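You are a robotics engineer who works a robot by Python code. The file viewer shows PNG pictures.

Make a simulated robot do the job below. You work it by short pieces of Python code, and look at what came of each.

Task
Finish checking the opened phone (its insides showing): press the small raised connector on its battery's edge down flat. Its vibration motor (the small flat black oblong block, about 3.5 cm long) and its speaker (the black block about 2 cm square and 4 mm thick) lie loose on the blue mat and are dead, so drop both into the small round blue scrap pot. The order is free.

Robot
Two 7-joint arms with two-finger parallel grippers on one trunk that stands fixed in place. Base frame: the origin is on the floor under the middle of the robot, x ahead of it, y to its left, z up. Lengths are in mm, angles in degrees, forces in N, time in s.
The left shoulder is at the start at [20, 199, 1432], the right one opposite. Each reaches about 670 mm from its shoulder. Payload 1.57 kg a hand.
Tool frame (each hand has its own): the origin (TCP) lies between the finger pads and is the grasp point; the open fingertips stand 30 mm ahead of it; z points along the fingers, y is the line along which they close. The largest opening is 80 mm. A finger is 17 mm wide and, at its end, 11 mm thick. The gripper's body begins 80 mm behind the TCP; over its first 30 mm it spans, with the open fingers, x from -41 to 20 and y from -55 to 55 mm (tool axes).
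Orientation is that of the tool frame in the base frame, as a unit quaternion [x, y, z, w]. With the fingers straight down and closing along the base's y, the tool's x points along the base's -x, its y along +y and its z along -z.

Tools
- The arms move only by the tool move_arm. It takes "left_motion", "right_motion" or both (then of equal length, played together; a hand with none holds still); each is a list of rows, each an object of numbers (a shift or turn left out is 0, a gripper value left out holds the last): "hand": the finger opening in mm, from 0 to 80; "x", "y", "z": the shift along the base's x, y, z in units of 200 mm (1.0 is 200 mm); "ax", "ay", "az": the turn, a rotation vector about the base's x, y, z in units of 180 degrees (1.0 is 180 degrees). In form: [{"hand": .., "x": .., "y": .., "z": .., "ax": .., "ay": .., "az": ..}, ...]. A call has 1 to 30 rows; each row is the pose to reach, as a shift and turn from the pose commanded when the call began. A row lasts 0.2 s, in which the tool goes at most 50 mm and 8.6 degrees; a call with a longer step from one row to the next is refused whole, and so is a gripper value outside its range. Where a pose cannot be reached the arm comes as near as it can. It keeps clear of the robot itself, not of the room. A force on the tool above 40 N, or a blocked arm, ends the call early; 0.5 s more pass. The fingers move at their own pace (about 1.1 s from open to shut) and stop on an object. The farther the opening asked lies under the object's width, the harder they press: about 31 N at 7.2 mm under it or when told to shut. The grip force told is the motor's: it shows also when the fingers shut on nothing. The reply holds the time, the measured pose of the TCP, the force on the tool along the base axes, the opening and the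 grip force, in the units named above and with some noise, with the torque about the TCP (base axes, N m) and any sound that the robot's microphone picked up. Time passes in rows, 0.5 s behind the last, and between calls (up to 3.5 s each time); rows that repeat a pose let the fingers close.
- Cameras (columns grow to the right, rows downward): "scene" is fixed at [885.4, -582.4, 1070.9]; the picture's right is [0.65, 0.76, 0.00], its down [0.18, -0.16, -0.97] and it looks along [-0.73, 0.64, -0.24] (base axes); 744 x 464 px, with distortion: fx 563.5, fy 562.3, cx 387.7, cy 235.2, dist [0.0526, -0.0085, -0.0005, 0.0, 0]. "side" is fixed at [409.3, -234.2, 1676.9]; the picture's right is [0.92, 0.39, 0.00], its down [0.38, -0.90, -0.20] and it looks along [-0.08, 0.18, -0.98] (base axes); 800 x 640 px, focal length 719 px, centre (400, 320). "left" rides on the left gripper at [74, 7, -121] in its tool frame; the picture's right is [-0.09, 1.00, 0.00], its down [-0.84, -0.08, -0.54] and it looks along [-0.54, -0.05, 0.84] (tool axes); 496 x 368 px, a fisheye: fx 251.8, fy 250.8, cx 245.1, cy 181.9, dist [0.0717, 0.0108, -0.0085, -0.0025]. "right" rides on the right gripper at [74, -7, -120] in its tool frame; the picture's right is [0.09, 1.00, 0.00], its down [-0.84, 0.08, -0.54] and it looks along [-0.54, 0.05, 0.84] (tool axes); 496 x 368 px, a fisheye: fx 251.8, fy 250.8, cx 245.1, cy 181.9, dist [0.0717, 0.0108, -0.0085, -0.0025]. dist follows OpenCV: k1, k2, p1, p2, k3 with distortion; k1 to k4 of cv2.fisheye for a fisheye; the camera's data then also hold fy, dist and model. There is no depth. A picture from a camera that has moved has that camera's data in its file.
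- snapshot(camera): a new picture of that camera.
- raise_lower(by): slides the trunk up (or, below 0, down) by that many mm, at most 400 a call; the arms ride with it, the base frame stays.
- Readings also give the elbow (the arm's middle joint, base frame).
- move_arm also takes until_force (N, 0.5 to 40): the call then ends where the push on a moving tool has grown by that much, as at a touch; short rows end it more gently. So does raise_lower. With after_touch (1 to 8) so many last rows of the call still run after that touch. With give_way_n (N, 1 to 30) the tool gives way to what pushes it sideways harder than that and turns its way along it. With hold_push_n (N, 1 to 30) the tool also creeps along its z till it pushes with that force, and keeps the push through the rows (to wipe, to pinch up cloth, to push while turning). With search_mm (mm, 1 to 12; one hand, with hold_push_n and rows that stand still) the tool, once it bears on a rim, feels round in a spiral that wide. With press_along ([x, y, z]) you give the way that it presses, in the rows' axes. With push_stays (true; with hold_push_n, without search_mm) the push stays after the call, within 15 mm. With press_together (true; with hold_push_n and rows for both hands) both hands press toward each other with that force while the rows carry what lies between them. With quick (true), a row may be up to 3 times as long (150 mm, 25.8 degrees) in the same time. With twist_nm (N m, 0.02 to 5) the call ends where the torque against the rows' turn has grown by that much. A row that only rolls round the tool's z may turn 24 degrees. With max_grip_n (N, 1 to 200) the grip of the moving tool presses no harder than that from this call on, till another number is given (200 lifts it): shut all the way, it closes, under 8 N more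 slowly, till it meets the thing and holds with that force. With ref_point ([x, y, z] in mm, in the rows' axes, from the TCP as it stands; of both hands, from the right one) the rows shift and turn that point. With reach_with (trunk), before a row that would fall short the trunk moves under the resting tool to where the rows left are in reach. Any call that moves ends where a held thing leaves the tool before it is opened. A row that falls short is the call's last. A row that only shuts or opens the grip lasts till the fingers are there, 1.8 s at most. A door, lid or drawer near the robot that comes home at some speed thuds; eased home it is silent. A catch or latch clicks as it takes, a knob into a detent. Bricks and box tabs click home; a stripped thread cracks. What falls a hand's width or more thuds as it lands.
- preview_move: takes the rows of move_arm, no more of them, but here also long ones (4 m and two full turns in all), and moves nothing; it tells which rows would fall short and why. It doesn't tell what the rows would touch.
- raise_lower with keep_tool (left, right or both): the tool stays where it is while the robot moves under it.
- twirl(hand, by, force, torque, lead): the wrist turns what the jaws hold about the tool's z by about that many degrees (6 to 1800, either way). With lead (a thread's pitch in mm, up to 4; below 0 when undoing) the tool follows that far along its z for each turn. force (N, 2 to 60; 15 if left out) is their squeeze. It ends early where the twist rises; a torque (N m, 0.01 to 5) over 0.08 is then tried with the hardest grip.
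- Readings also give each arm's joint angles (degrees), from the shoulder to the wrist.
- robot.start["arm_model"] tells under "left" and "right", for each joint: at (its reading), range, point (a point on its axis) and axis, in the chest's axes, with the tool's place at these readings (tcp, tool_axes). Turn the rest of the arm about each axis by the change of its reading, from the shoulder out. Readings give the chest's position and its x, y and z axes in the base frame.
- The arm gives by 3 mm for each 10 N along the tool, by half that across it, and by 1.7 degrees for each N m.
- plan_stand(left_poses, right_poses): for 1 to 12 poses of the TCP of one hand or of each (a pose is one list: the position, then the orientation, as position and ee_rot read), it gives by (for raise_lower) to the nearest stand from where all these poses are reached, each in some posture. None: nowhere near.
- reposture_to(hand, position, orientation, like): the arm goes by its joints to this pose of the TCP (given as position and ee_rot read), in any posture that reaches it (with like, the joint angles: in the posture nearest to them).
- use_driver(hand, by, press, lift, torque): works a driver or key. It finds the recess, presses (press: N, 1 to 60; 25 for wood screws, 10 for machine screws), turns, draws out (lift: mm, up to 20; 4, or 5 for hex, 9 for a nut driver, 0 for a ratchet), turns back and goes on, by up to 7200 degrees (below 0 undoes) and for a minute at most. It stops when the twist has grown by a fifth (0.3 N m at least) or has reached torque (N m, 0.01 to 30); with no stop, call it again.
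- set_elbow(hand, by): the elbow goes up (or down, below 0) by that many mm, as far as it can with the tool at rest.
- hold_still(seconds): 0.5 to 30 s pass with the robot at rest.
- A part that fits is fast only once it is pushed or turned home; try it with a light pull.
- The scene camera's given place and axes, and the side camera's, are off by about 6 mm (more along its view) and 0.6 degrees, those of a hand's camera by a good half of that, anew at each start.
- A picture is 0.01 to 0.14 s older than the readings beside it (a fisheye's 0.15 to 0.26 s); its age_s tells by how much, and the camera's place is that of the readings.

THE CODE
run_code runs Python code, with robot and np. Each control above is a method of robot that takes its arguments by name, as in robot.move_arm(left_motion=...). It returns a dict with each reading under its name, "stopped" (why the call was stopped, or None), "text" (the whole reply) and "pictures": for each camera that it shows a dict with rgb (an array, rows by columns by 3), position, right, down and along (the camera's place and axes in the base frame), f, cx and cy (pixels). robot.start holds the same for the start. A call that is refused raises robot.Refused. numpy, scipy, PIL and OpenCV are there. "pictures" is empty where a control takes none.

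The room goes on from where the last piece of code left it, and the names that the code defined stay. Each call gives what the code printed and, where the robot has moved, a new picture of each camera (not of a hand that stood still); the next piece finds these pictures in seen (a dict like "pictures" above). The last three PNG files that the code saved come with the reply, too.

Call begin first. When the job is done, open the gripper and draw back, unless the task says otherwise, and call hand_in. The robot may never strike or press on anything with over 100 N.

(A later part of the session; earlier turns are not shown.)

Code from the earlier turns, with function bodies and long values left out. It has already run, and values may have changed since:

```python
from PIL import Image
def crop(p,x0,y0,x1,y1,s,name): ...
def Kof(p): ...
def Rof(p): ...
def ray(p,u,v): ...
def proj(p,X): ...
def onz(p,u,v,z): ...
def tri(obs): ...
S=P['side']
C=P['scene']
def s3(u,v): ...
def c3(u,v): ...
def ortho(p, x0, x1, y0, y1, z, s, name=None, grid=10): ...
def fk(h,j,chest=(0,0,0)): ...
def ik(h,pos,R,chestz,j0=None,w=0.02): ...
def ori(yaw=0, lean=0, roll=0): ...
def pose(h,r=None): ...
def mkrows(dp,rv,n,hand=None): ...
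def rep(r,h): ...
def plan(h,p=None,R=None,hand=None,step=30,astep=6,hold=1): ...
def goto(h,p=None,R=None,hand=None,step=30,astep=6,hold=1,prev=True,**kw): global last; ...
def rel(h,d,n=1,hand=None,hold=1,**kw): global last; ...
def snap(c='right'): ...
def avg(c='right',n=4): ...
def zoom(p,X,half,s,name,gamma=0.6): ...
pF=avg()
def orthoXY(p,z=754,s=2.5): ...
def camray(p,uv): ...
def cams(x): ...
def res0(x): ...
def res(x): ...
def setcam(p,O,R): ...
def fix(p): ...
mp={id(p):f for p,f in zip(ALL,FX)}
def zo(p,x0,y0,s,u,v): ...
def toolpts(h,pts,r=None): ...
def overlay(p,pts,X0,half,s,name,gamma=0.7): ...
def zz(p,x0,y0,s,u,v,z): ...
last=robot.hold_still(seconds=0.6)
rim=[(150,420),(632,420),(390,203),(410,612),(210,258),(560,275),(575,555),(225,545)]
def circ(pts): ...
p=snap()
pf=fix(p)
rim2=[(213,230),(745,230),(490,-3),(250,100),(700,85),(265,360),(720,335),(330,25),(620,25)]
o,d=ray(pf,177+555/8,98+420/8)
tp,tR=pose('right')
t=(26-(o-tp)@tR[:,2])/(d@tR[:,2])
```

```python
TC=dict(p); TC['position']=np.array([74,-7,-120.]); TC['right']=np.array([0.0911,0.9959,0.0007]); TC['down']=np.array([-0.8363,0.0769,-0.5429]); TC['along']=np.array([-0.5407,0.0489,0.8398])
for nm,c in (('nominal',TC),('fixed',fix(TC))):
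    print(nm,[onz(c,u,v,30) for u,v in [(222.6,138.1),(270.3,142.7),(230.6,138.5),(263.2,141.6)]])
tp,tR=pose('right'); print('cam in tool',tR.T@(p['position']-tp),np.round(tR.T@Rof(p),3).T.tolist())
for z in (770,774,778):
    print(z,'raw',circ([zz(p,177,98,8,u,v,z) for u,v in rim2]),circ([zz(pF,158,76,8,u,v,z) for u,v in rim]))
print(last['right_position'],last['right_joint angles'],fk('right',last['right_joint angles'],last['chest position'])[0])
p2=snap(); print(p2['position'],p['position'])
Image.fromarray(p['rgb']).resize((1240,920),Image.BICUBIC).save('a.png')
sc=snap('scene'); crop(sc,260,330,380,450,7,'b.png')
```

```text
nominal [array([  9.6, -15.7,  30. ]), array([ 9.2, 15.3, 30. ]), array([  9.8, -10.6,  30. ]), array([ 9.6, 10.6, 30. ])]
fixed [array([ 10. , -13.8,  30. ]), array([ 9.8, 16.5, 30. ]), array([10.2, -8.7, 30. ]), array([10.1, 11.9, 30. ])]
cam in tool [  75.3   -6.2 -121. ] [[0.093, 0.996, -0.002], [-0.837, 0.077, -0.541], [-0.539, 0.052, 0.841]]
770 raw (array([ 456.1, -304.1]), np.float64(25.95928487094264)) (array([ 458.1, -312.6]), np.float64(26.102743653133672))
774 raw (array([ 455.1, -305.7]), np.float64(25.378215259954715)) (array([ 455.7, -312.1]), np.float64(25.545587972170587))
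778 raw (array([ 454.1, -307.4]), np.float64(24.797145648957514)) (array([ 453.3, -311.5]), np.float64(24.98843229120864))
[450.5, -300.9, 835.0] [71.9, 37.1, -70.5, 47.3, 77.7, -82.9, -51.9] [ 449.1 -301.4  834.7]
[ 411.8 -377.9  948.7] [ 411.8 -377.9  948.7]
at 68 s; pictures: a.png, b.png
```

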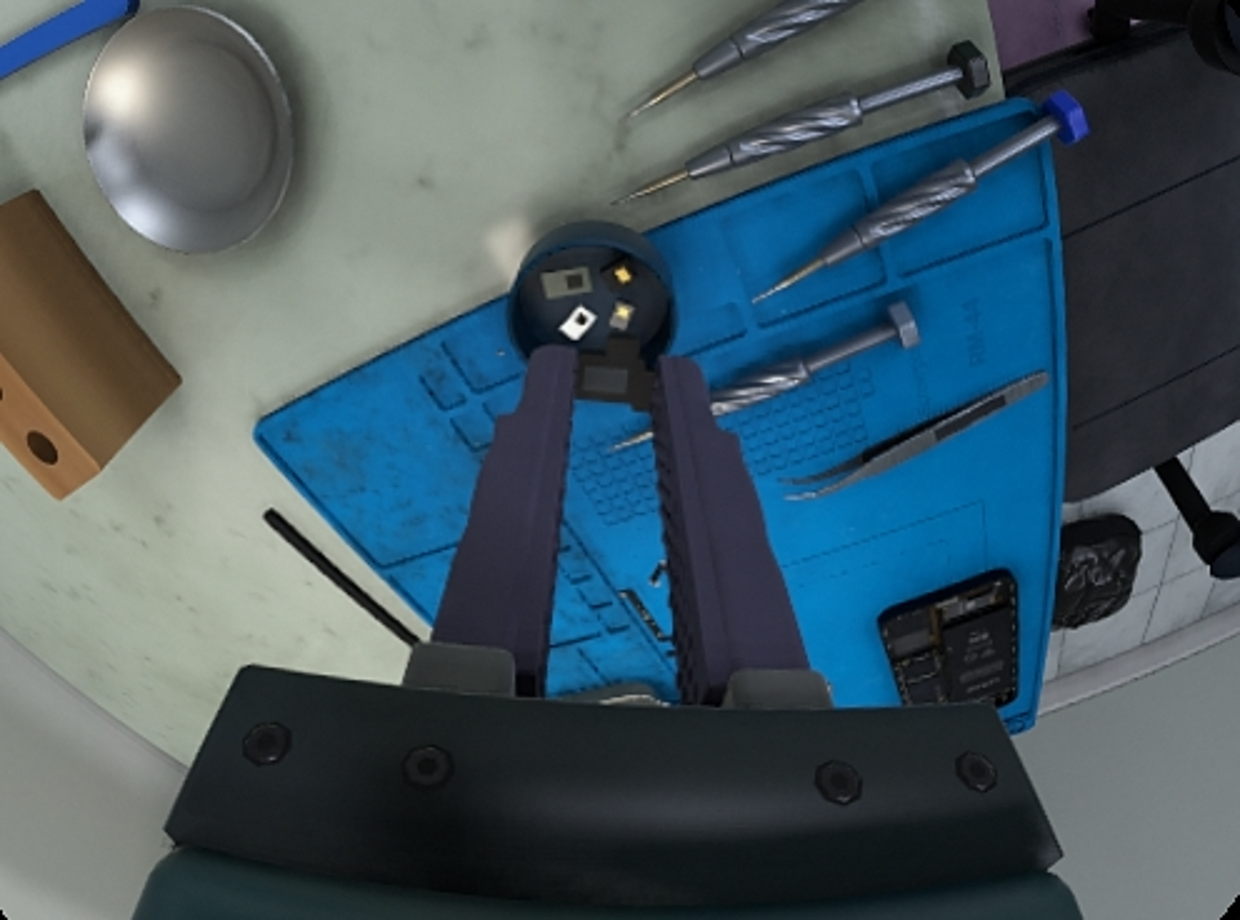

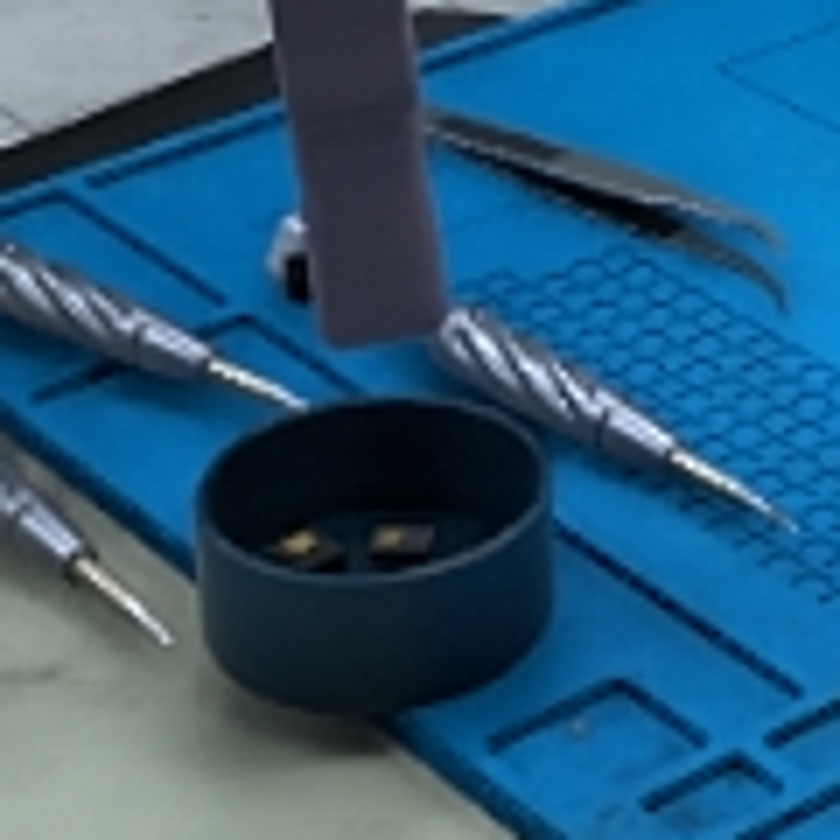

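```python
def ncam(p,r=None):
    tp,tR=pose('right',r); q=setcam(p,tp+tR@TC['position'],tR@Rof(TC)); return q
rel('right',[2.5,-6,-21],6,hold=3)
p=snap(); pn=ncam(p); x0,y0=zoom(pn,toolpts('right',[[0,0,33]]),64,8,'a.png')
sc=snap('scene'); crop(sc,260,330,380,450,7,'b.png')
print(toolpts('right',[[0,0,30]]))
```

```text
right t 70.1 pos [ 450.9 -308.2  813. ] z-axis [0.049, 0.074, -0.996] y-axis [-0.864, 0.503, -0.005] F [-1.6, 0.4, 0.0] w 19.1 gf 11.9 j [70.2, 34.3, -70.3, 40.1, 77.5, -79.7, -56.5] chest 1121.0 stopped None
   ["right joints allow a turn about the tool's z of: [230.0, -110.0]"]
a.png origin 182 103 scale 8
[[ 452.4 -306.   783.1]]
at 70 s; pictures: scene, right, side, a.png, b.png
```

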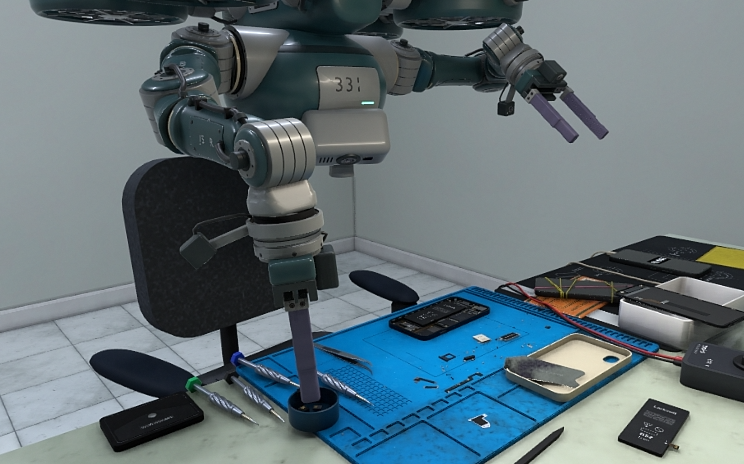

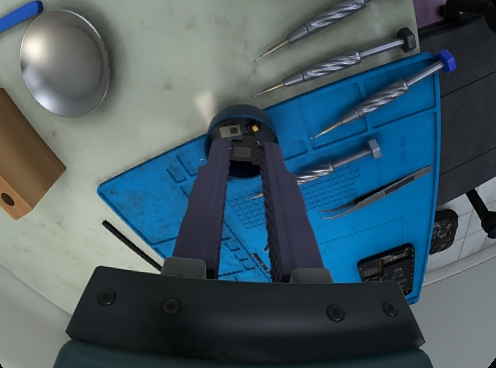

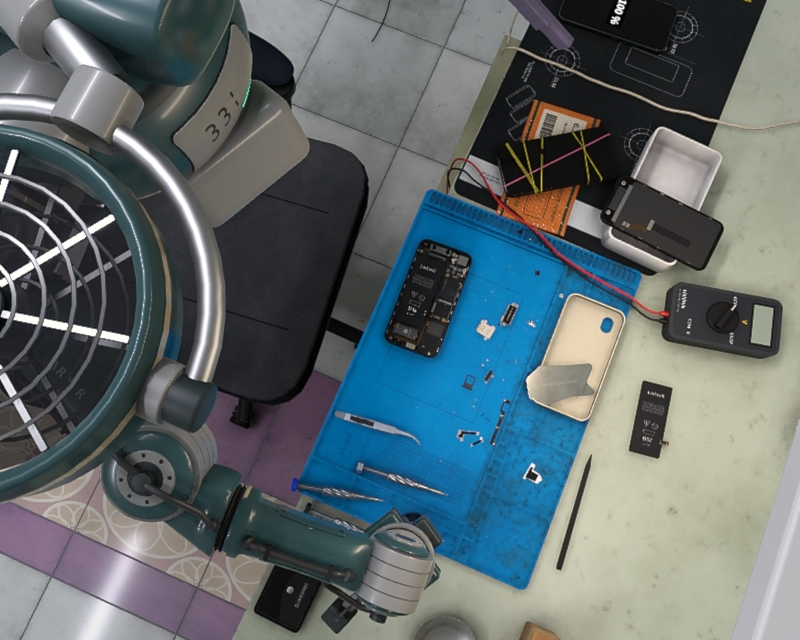

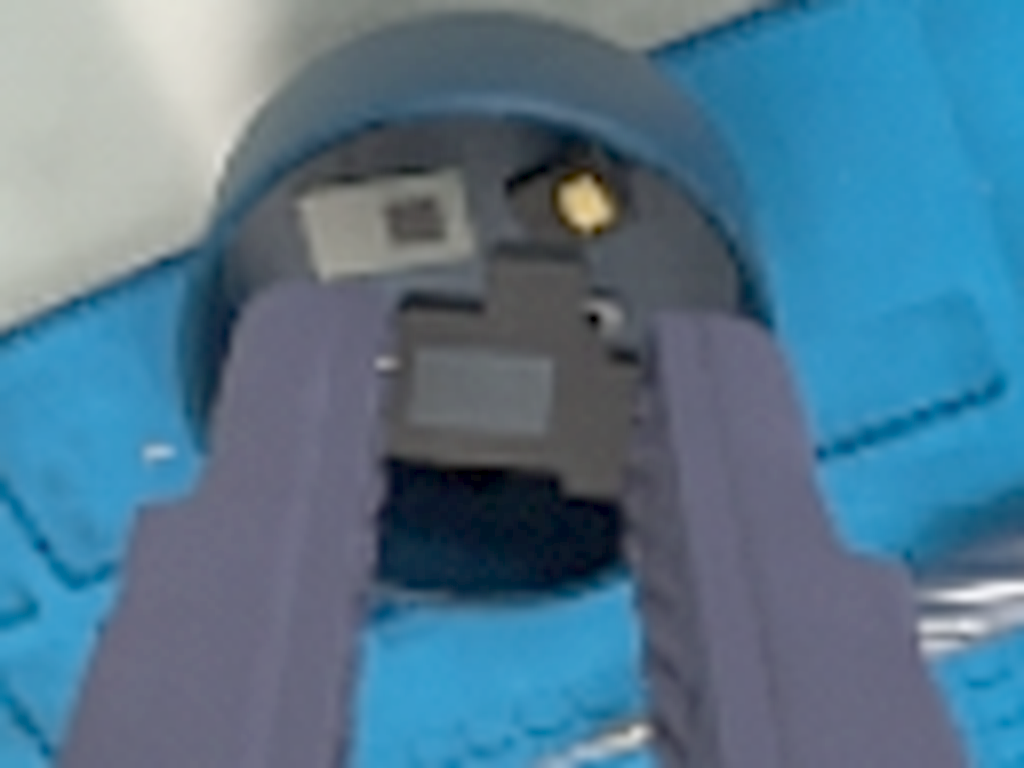

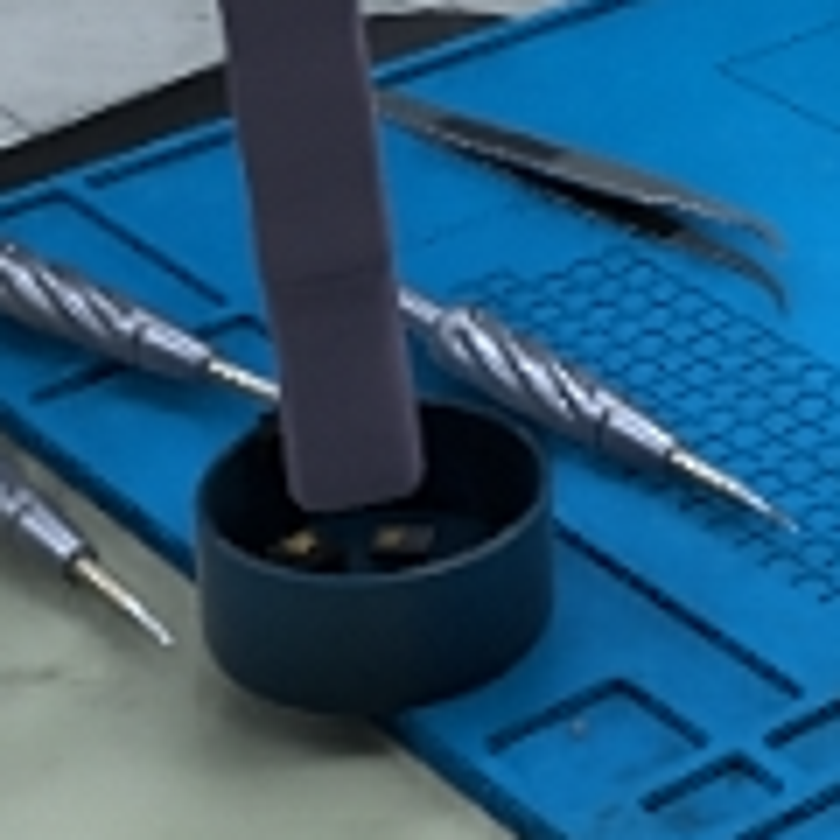

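```python
rel('right',[3,0.8,-3],2,hold=3)
print(toolpts('right',[[0,0,30]]))
rel('right',[0,0,0],1,hand=27,hold=5)
rel('right',[0,0,35],4,hand=45,hold=3)
p=snap(); pn=ncam(p); x0,y0=zoom(pn,[454,-305,765],56,9,'a.png')
sc=snap('scene'); crop(sc,260,330,380,450,7,'b.png')
```

```text
right t 71.2 pos [ 455.  -306.4  810.6] z-axis [0.049, 0.074, -0.996] y-axis [-0.864, 0.503, -0.005] F [0.0, 0.4, -0.1] w 19.1 gf 11.6 j [70.5, 32.5, -70.2, 36.6, 77.4, -79.2, -58.2] chest 1121.0 stopped None
   ["right joints allow a turn about the tool's z of: [230.0, -110.0]"]
[[ 456.5 -304.2  780.7]]
right t 73.0 pos [ 455.  -306.4  810.6] z-axis [0.049, 0.074, -0.996] y-axis [-0.864, 0.503, -0.005] F [0.9, 0.1, 0.2] w 27.1 gf 0.0 j [70.5, 32.5, -70.2, 36.6, 77.4, -79.2, -58.2] chest 1121.0 stopped None
   ["right joints allow a turn about the tool's z of: [230.0, -110.0]"]
right t 74.5 pos [ 454.9 -307.   845.6] z-axis [0.049, 0.074, -0.996] y-axis [-0.864, 0.503, -0.005] F [-0.7, 0.8, -0.2] w 44.9 gf 0.0 j [73.7, 35.7, -69.4, 43.1, 77.1, -84.5, -54.7] chest 1121.0 stopped None
   ["right joints allow a turn about the tool's z of: [230.0, -110.0]"]
a.png origin 193 78 scale 9
at 75 s; pictures: scene, right, side, a.png, b.png
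```

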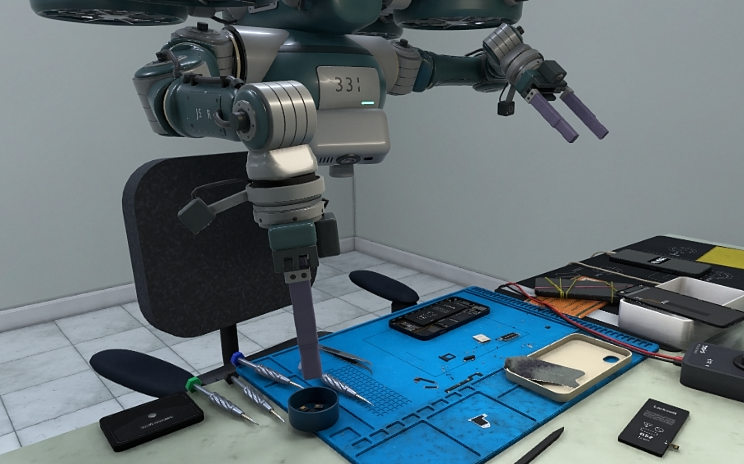

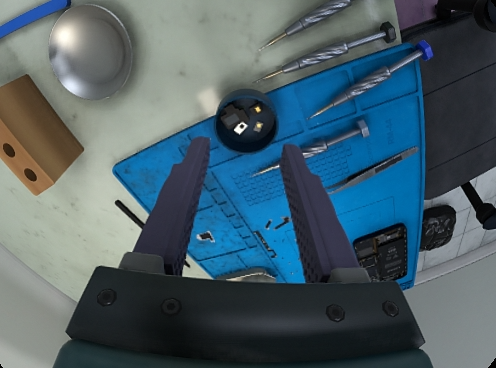

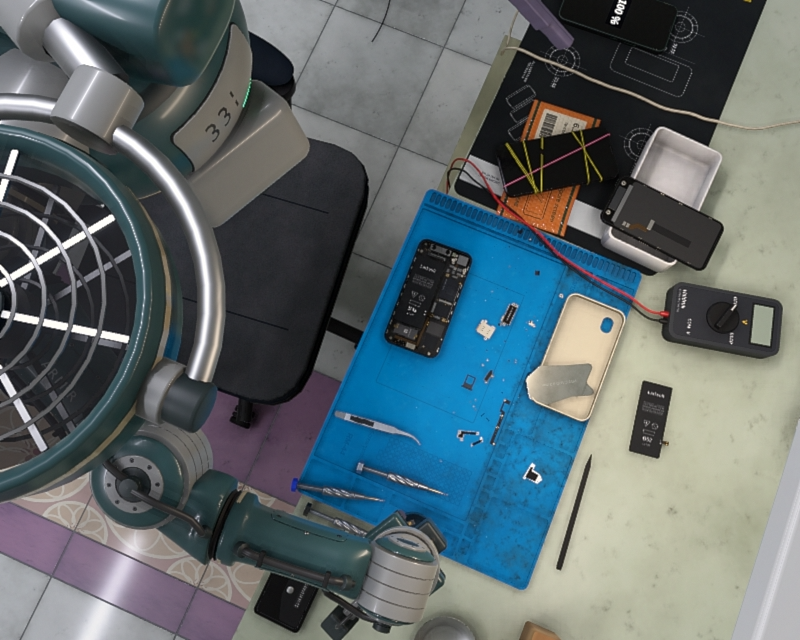

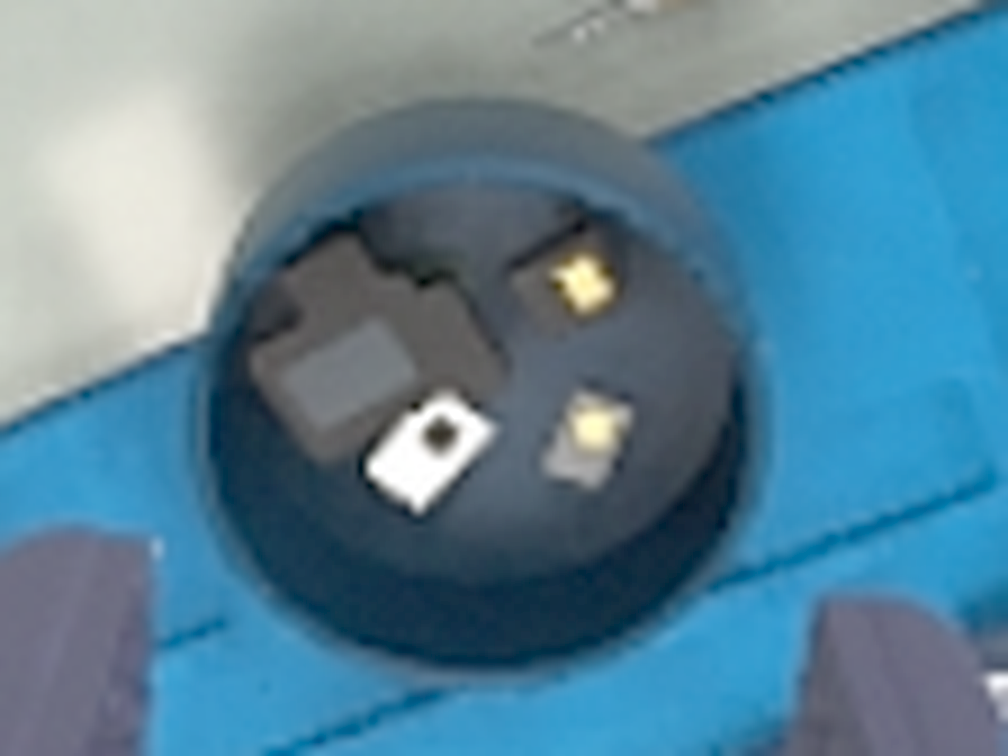

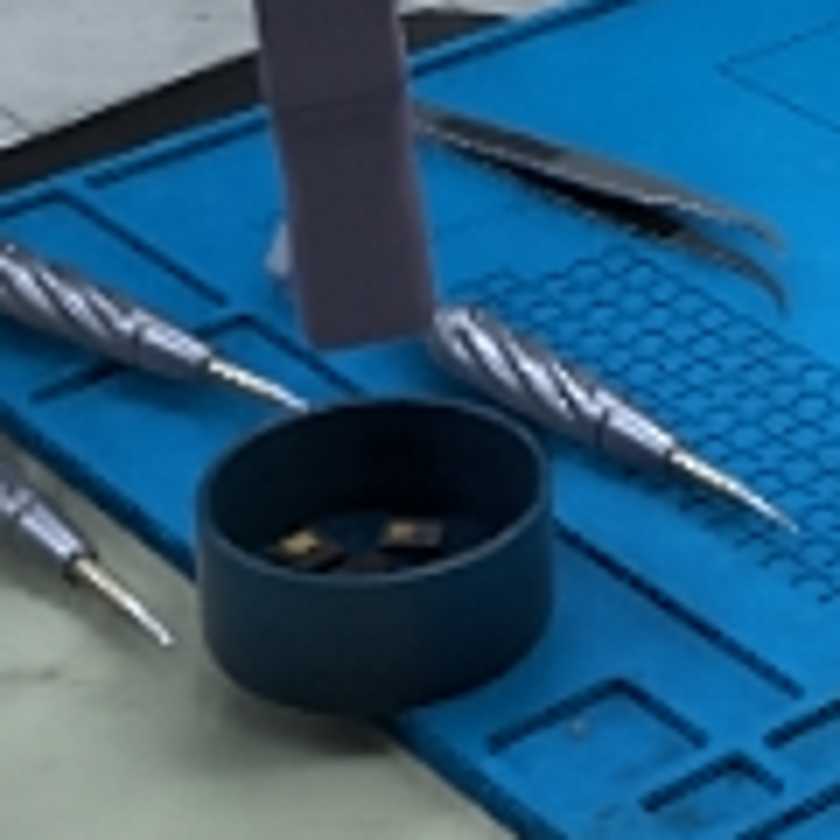

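```python
goto('right',[430,-150,850],ori(20,12),step=25,hold=0)
goto('right',[460,0,803],ori(-2,17),hand=50,step=15,hold=3)
p=snap(); pM=ncam(p); zoom(pM,[468,0,756],48,10,'a.png',0.9)
ortho(pM,430,505,-50,40,756,11,'b.png',5)
sc=snap('scene'); crop(sc,460,290,560,370,9,'c.png')
```

```text
right t 76.4 pos [ 429.3 -148.5  850.8] z-axis [0.199, 0.072, -0.977] y-axis [-0.344, 0.939, -0.001] F [-0.1, 0.6, -0.6] w 44.9 gf 0.0 j [68.4, 33.7, -71.9, 84.8, 66.1, -83.1, 27.7] chest 1120.3 stopped None
   ["right joints allow a turn about the tool's z of: [200.0, -200.0]"]
right t 79.2 pos [460.4  -0.3 801.4] z-axis [0.289, -0.009, -0.957] y-axis [0.036, 0.999, 0.001] F [0.0, 0.0, 0.2] w 50.2 gf 0.0 j [67.4, -5.5, -77.0, 45.3, 50.0, -74.2, 54.0] chest 1121.1 stopped None
   ["right joints allow a turn about the tool's z of: [140.0, -230.0]"]
a.png origin 199 100 scale 10
at 79 s; pictures: scene, right, side, a.png, b.png, c.png
```

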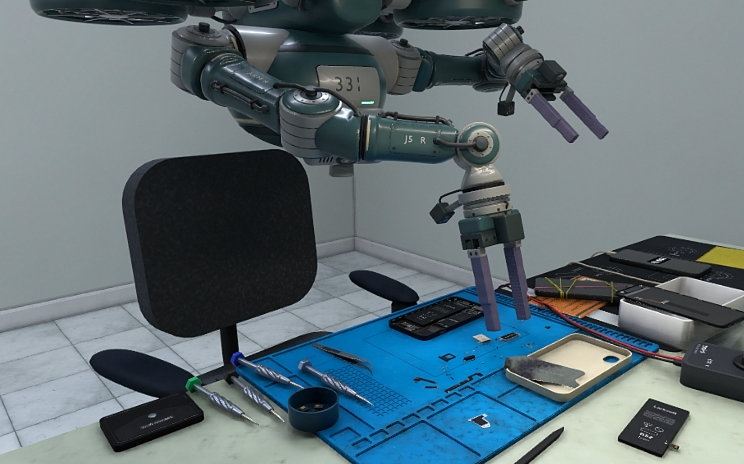

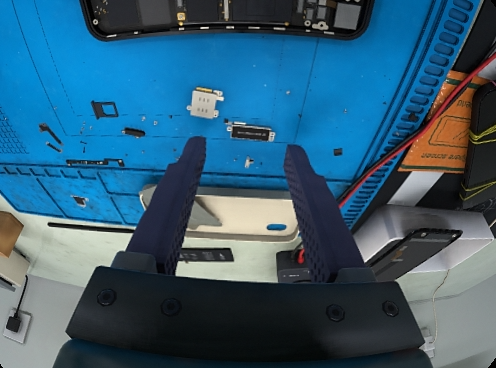

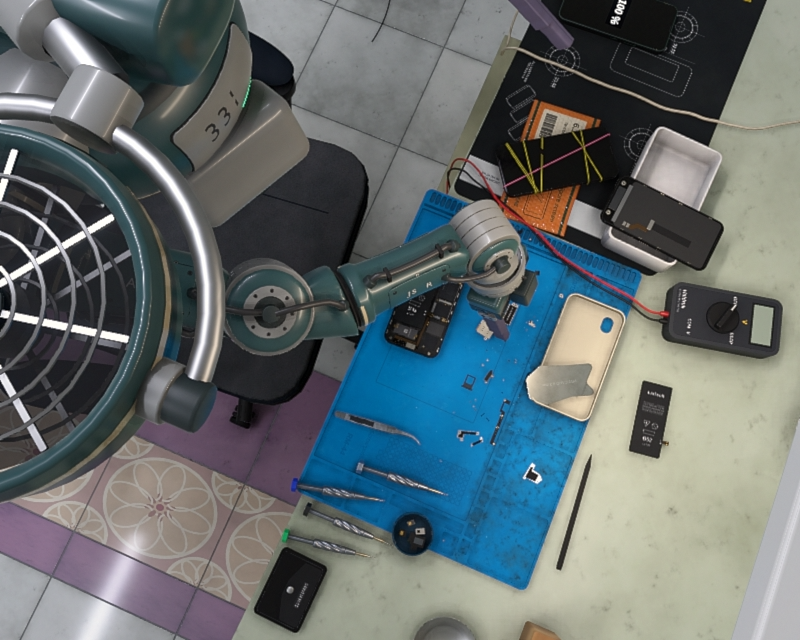

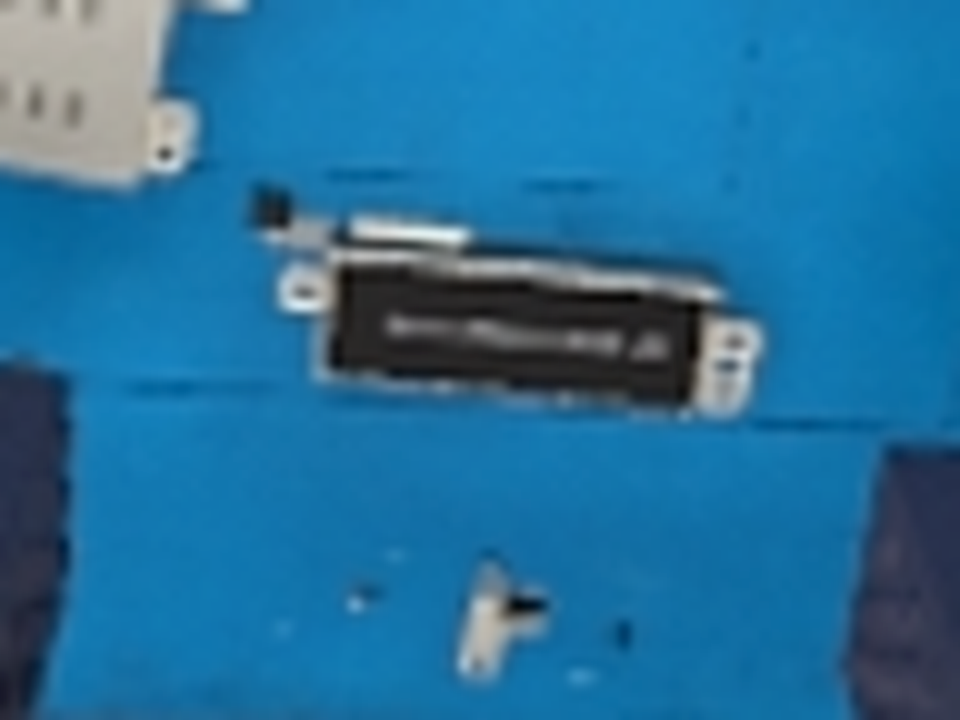

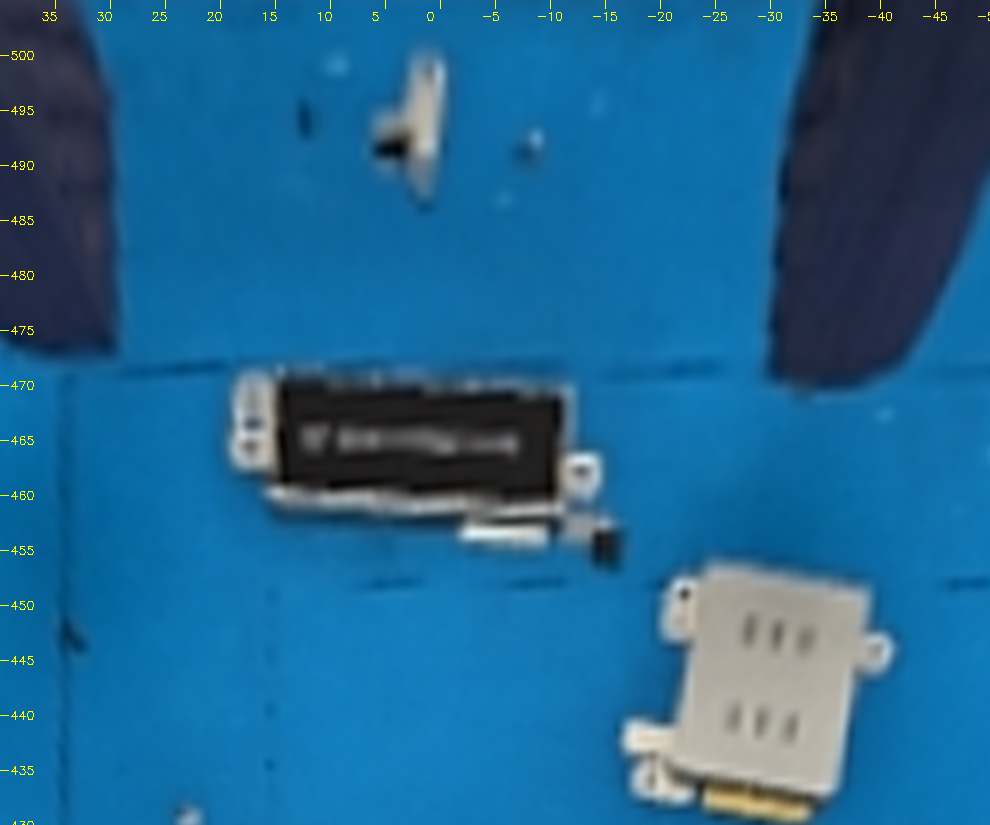

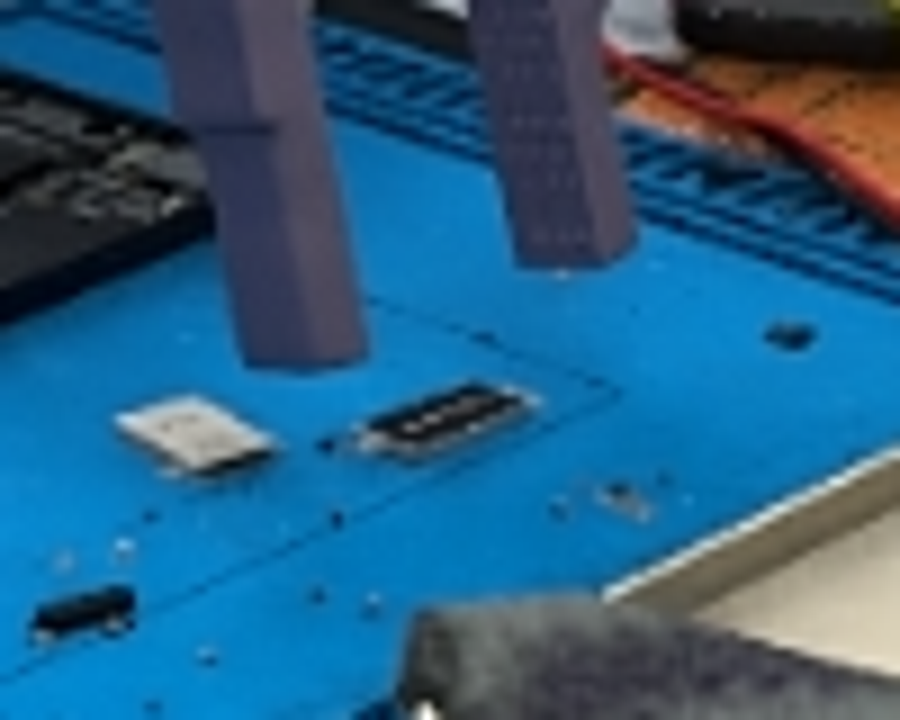

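```python
goto('right',[460.5,2,791],ori(-3,17),hand=44,step=5,hold=3)
p=snap(); pM=ncam(p); ortho(pM,440,490,-40,40,756,11,'b.png',5)
print(toolpts('right',[[9,23,30],[9,-23,30]]))
rel('right',[0,0,-10],16,hold=0,until_force=2.5)
rel('right',[0,0,-1.5],1,hold=4)
r=robot.hold_still(seconds=1.5); print(r['right_contact_force'],r['right_ft_torque'])
p=snap(); zoom(ncam(p),toolpts('right',[[0,0,30]]),56,9,'a.png',0.9)
sc=snap('scene'); crop(sc,460,290,560,370,9,'c.png')
```

```text
right t 81.0 pos [461.3   1.6 791.4] z-axis [0.289, -0.012, -0.957] y-axis [0.052, 0.999, 0.004] F [0.0, -0.9, 0.3] w 44.4 gf 0.1 j [66.5, -7.7, -77.0, 40.8, 49.4, -72.0, 53.5] chest 1121.1 stopped None
   ["right joints allow a turn about the tool's z of: [130.0, -230.0]"]
[[462.6  24.7 760.2]
 [460.2 -21.3 760. ]]
right t 84.6 pos [461.3   0.  784.4] z-axis [0.287, -0.011, -0.958] y-axis [0.05, 0.999, 0.003] F [0.4, 0.7, -1.0] w 44.4 gf 0.1 j [65.9, -8.8, -77.1, 38.0, 49.1, -70.4, 52.5] chest 1121.1 stopped stopped in row 15 (right hand): the force on the tool changed by as much as was asked; the commanded pose now lies on the row's line, as far along as the tool got
   ["right joints allow a turn about the tool's z of: [130.0, -230.0]", "stopped in row 15 (right hand): the force on the tool changed by as much as was asked; the commanded pose now lies on the row's line, as far along as the tool got"]
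right t 85.6 pos [461.3   0.1 784.4] z-axis [0.289, -0.016, -0.957] y-axis [0.053, 0.999, -0.0] F [-0.6, 0.5, 1.8] w 44.4 gf 0.1 j [65.9, -8.9, -77.1, 37.9, 49.1, -70.4, 52.5] chest 1121.1 stopped None
   ["right joints allow a turn about the tool's z of: [130.0, -230.0]"]
[-1.5, 0.0, 2.4] [-0.09, 0.02, -0.03]
a.png origin 190 111 scale 9
at 87 s; pictures: scene, right, side, b.png, a.png, c.png
```

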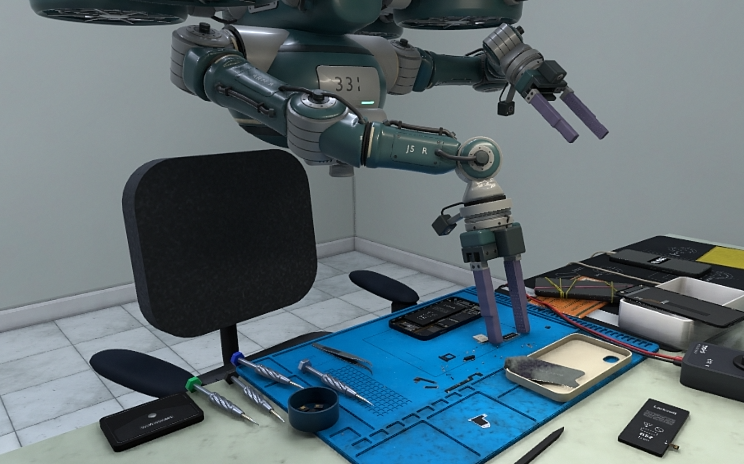

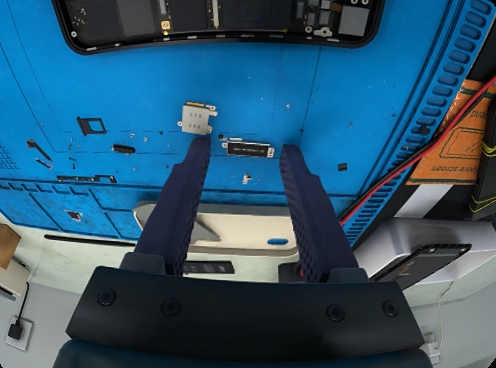

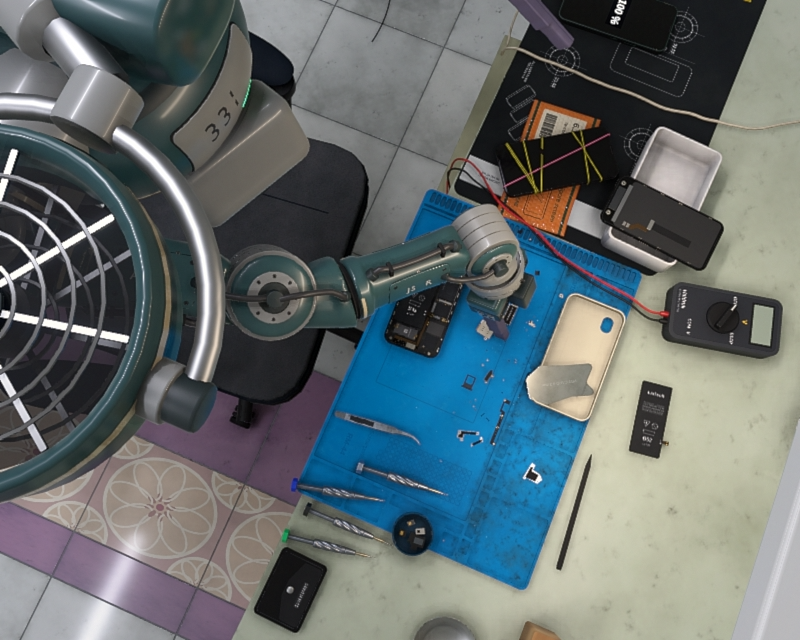

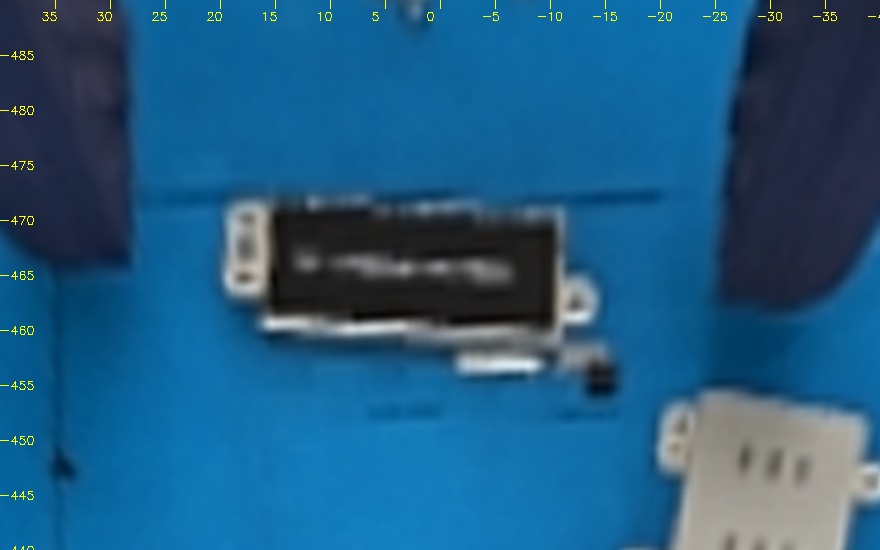

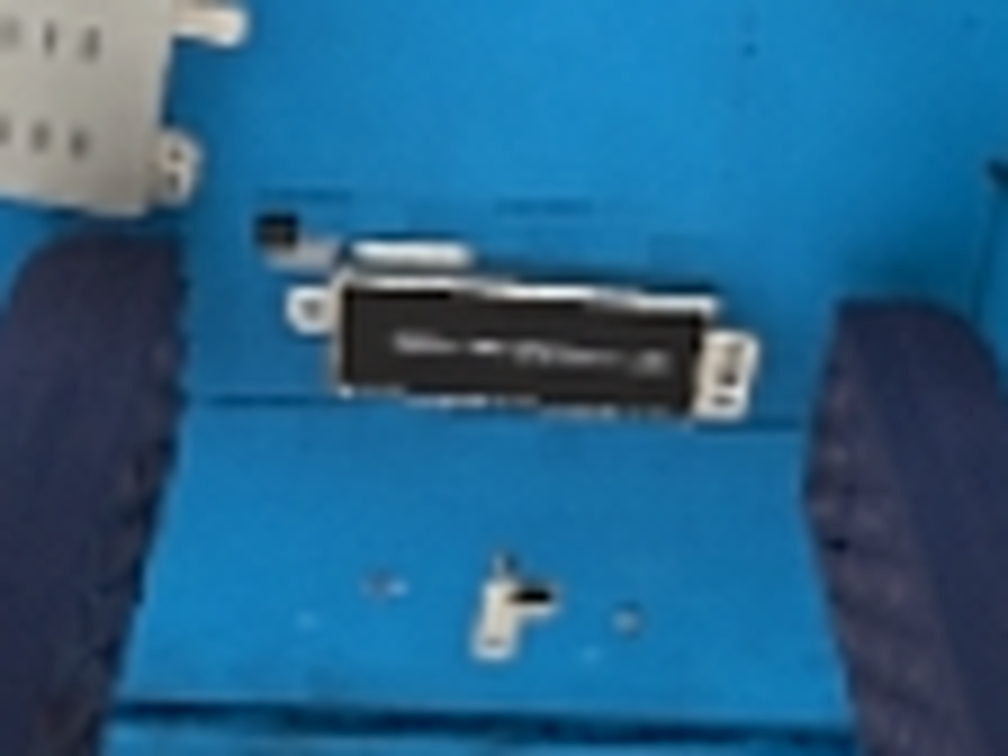

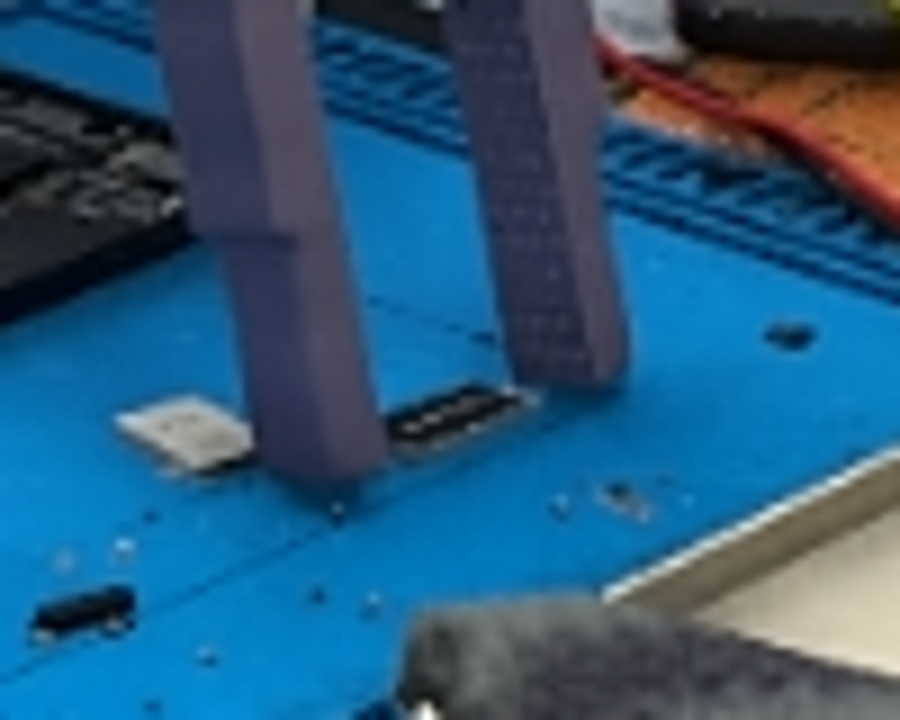

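```python
rel('right',[0.8,0.6,1.6],1,hold=3)
rel('right',[0,0,0],1,hand=0,hold=8,max_grip_n=10)
p=snap(); zoom(ncam(p),toolpts('right',[[0,0,30]]),56,9,'a.png',0.9)
rel('right',[0,0,15],6,hold=2)
p=snap(); zoom(ncam(p),toolpts('right',[[0,0,30]]),56,9,'b.png',0.9)
sc=snap('scene'); crop(sc,460,290,560,370,9,'c.png')
```

```text
right t 88.0 pos [462.6   1.3 784.6] z-axis [0.289, -0.014, -0.957] y-axis [0.052, 0.999, 0.002] F [0.0, 0.5, -0.4] w 44.6 gf 0.0 j [66.0, -9.3, -77.0, 37.1, 49.2, -70.1, 52.2] chest 1121.1 stopped None
   ["right joints allow a turn about the tool's z of: [130.0, -230.0]"]
right t 91.2 pos [462.6   1.3 784.6] z-axis [0.289, -0.014, -0.957] y-axis [0.052, 0.999, 0.002] F [-0.2, -0.4, 0.1] w 33.0 gf 8.2 j [66.0, -9.3, -77.0, 37.1, 49.2, -70.1, 52.2] chest 1121.1 stopped None
   ["right joints allow a turn about the tool's z of: [130.0, -230.0]"]
a.png origin 190 111 scale 9
right t 92.9 pos [461.8   0.9 800.2] z-axis [0.289, -0.014, -0.957] y-axis [0.052, 0.999, 0.002] F [0.1, -0.9, -0.4] w 33.0 gf 8.1 j [67.2, -7.6, -76.2, 41.4, 49.4, -73.2, 53.4] chest 1121.1 stopped None
   ["right joints allow a turn about the tool's z of: [130.0, -230.0]"]
b.png origin 190 111 scale 9
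at 93 s; pictures: scene, right, side, a.png, b.png, c.png
```

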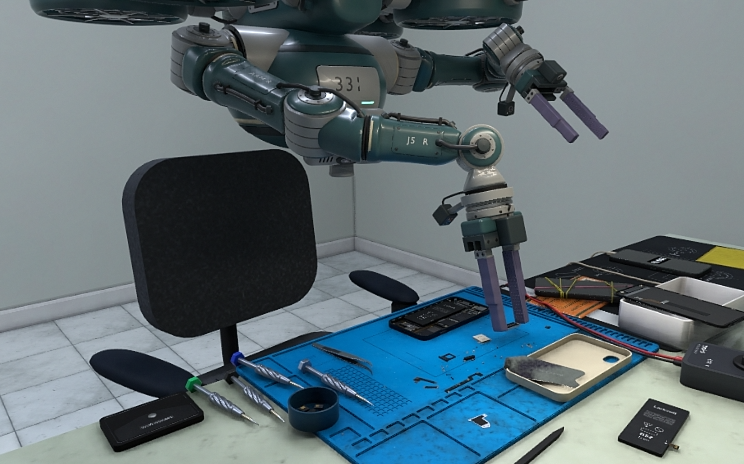

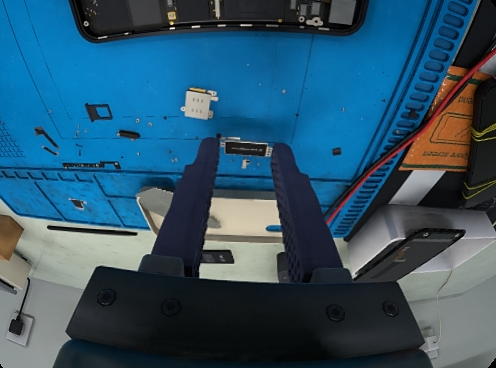

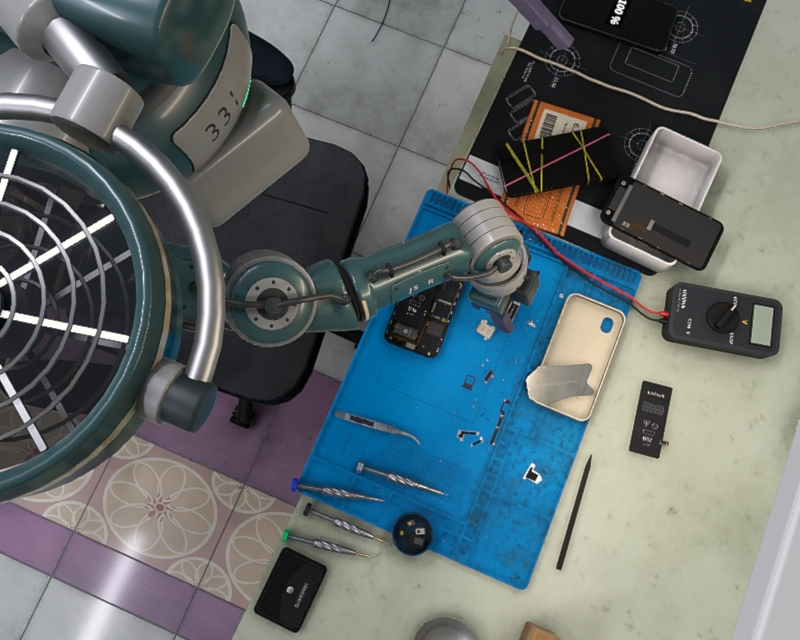

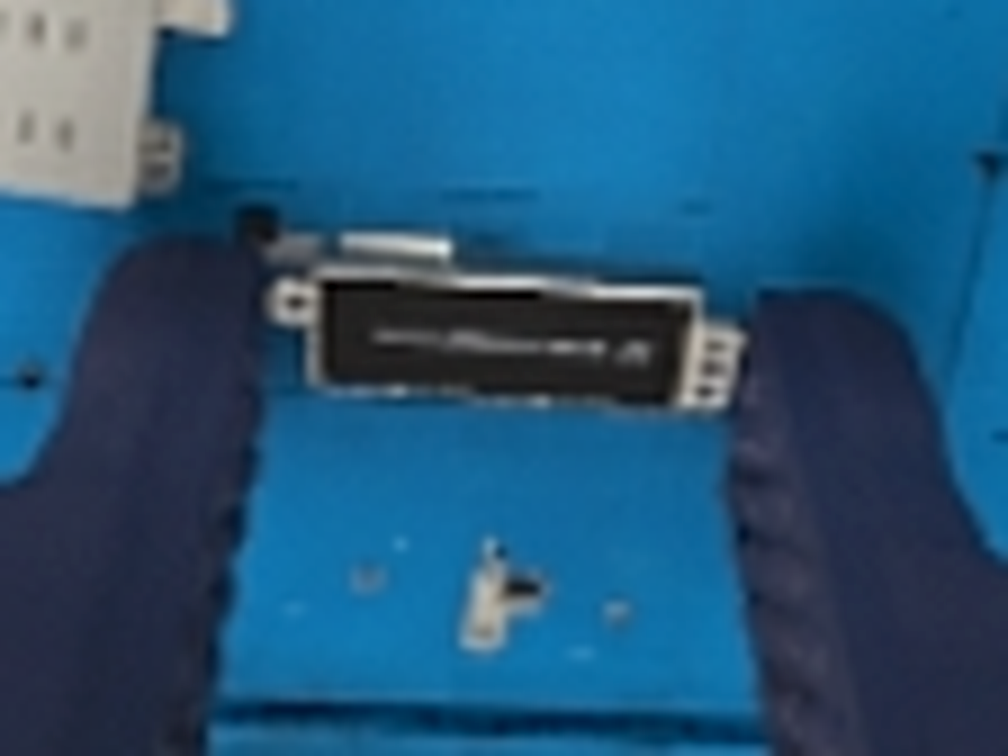

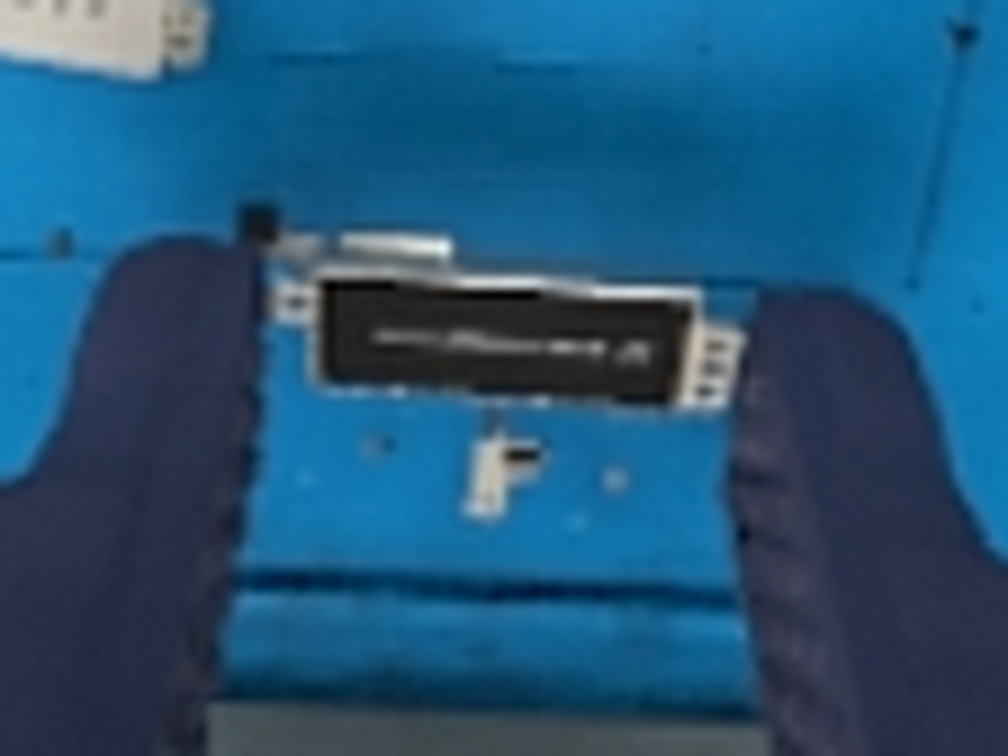

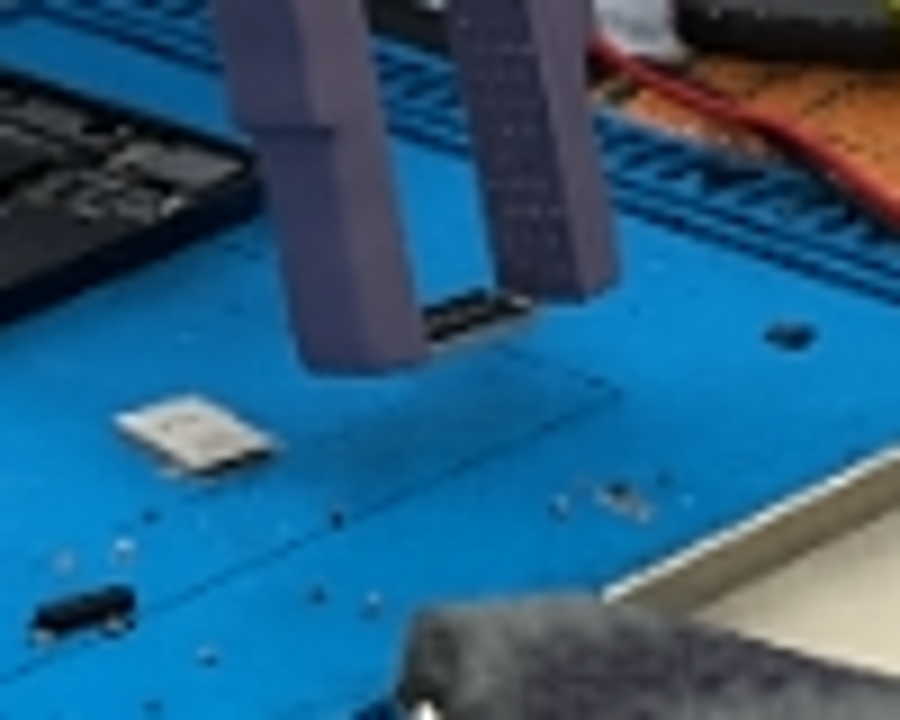

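```python
goto('right',[452,-10,835],None,step=10,hold=0)
goto('right',[452,-307,835],ori(45,17),step=14,astep=4,hold=2)
goto('right',[453,-308,817],None,step=5,hold=3)
p=snap(); pn=ncam(p); x0,y0=zoom(pn,toolpts('right',[[0,0,33]]),64,8,'a.png')
sc=snap('scene'); crop(sc,260,330,380,450,7,'b.png')
print(toolpts('right',[[5,0,29.5]]))
```

```text
right t 94.1 pos [452.2  -9.4 833.8] z-axis [0.289, -0.014, -0.957] y-axis [0.052, 0.999, 0.002] F [-0.1, -0.2, -0.3] w 33.0 gf 8.0 j [68.9, 0.4, -74.5, 58.8, 49.9, -82.3, 58.9] chest 1121.1 stopped None
   ["right joints allow a turn about the tool's z of: [140.0, -240.0]"]
right t 99.1 pos [ 451.8 -308.8  835.3] z-axis [0.208, 0.211, -0.955] y-axis [-0.702, 0.712, 0.004] F [0.1, 0.3, 0.0] w 33.0 gf 8.1 j [64.6, 47.6, -63.8, 59.6, 82.8, -73.6, -38.0] chest 1120.8 stopped None
   ["right joints allow a turn about the tool's z of: [210.0, -130.0]"]
right t 100.7 pos [ 453.3 -306.3  817. ] z-axis [0.208, 0.211, -0.955] y-axis [-0.702, 0.712, 0.004] F [0.6, 1.2, 0.3] w 33.0 gf 8.1 j [62.8, 45.8, -63.8, 56.5, 82.4, -71.2, -39.7] chest 1120.8 stopped None
   ["right joints allow a turn about the tool's z of: [210.0, -130.0]"]
a.png origin 182 103 scale 8
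[[ 456.  -303.4  787.3]]
at 101 s; pictures: scene, right, side, a.png, b.png
```

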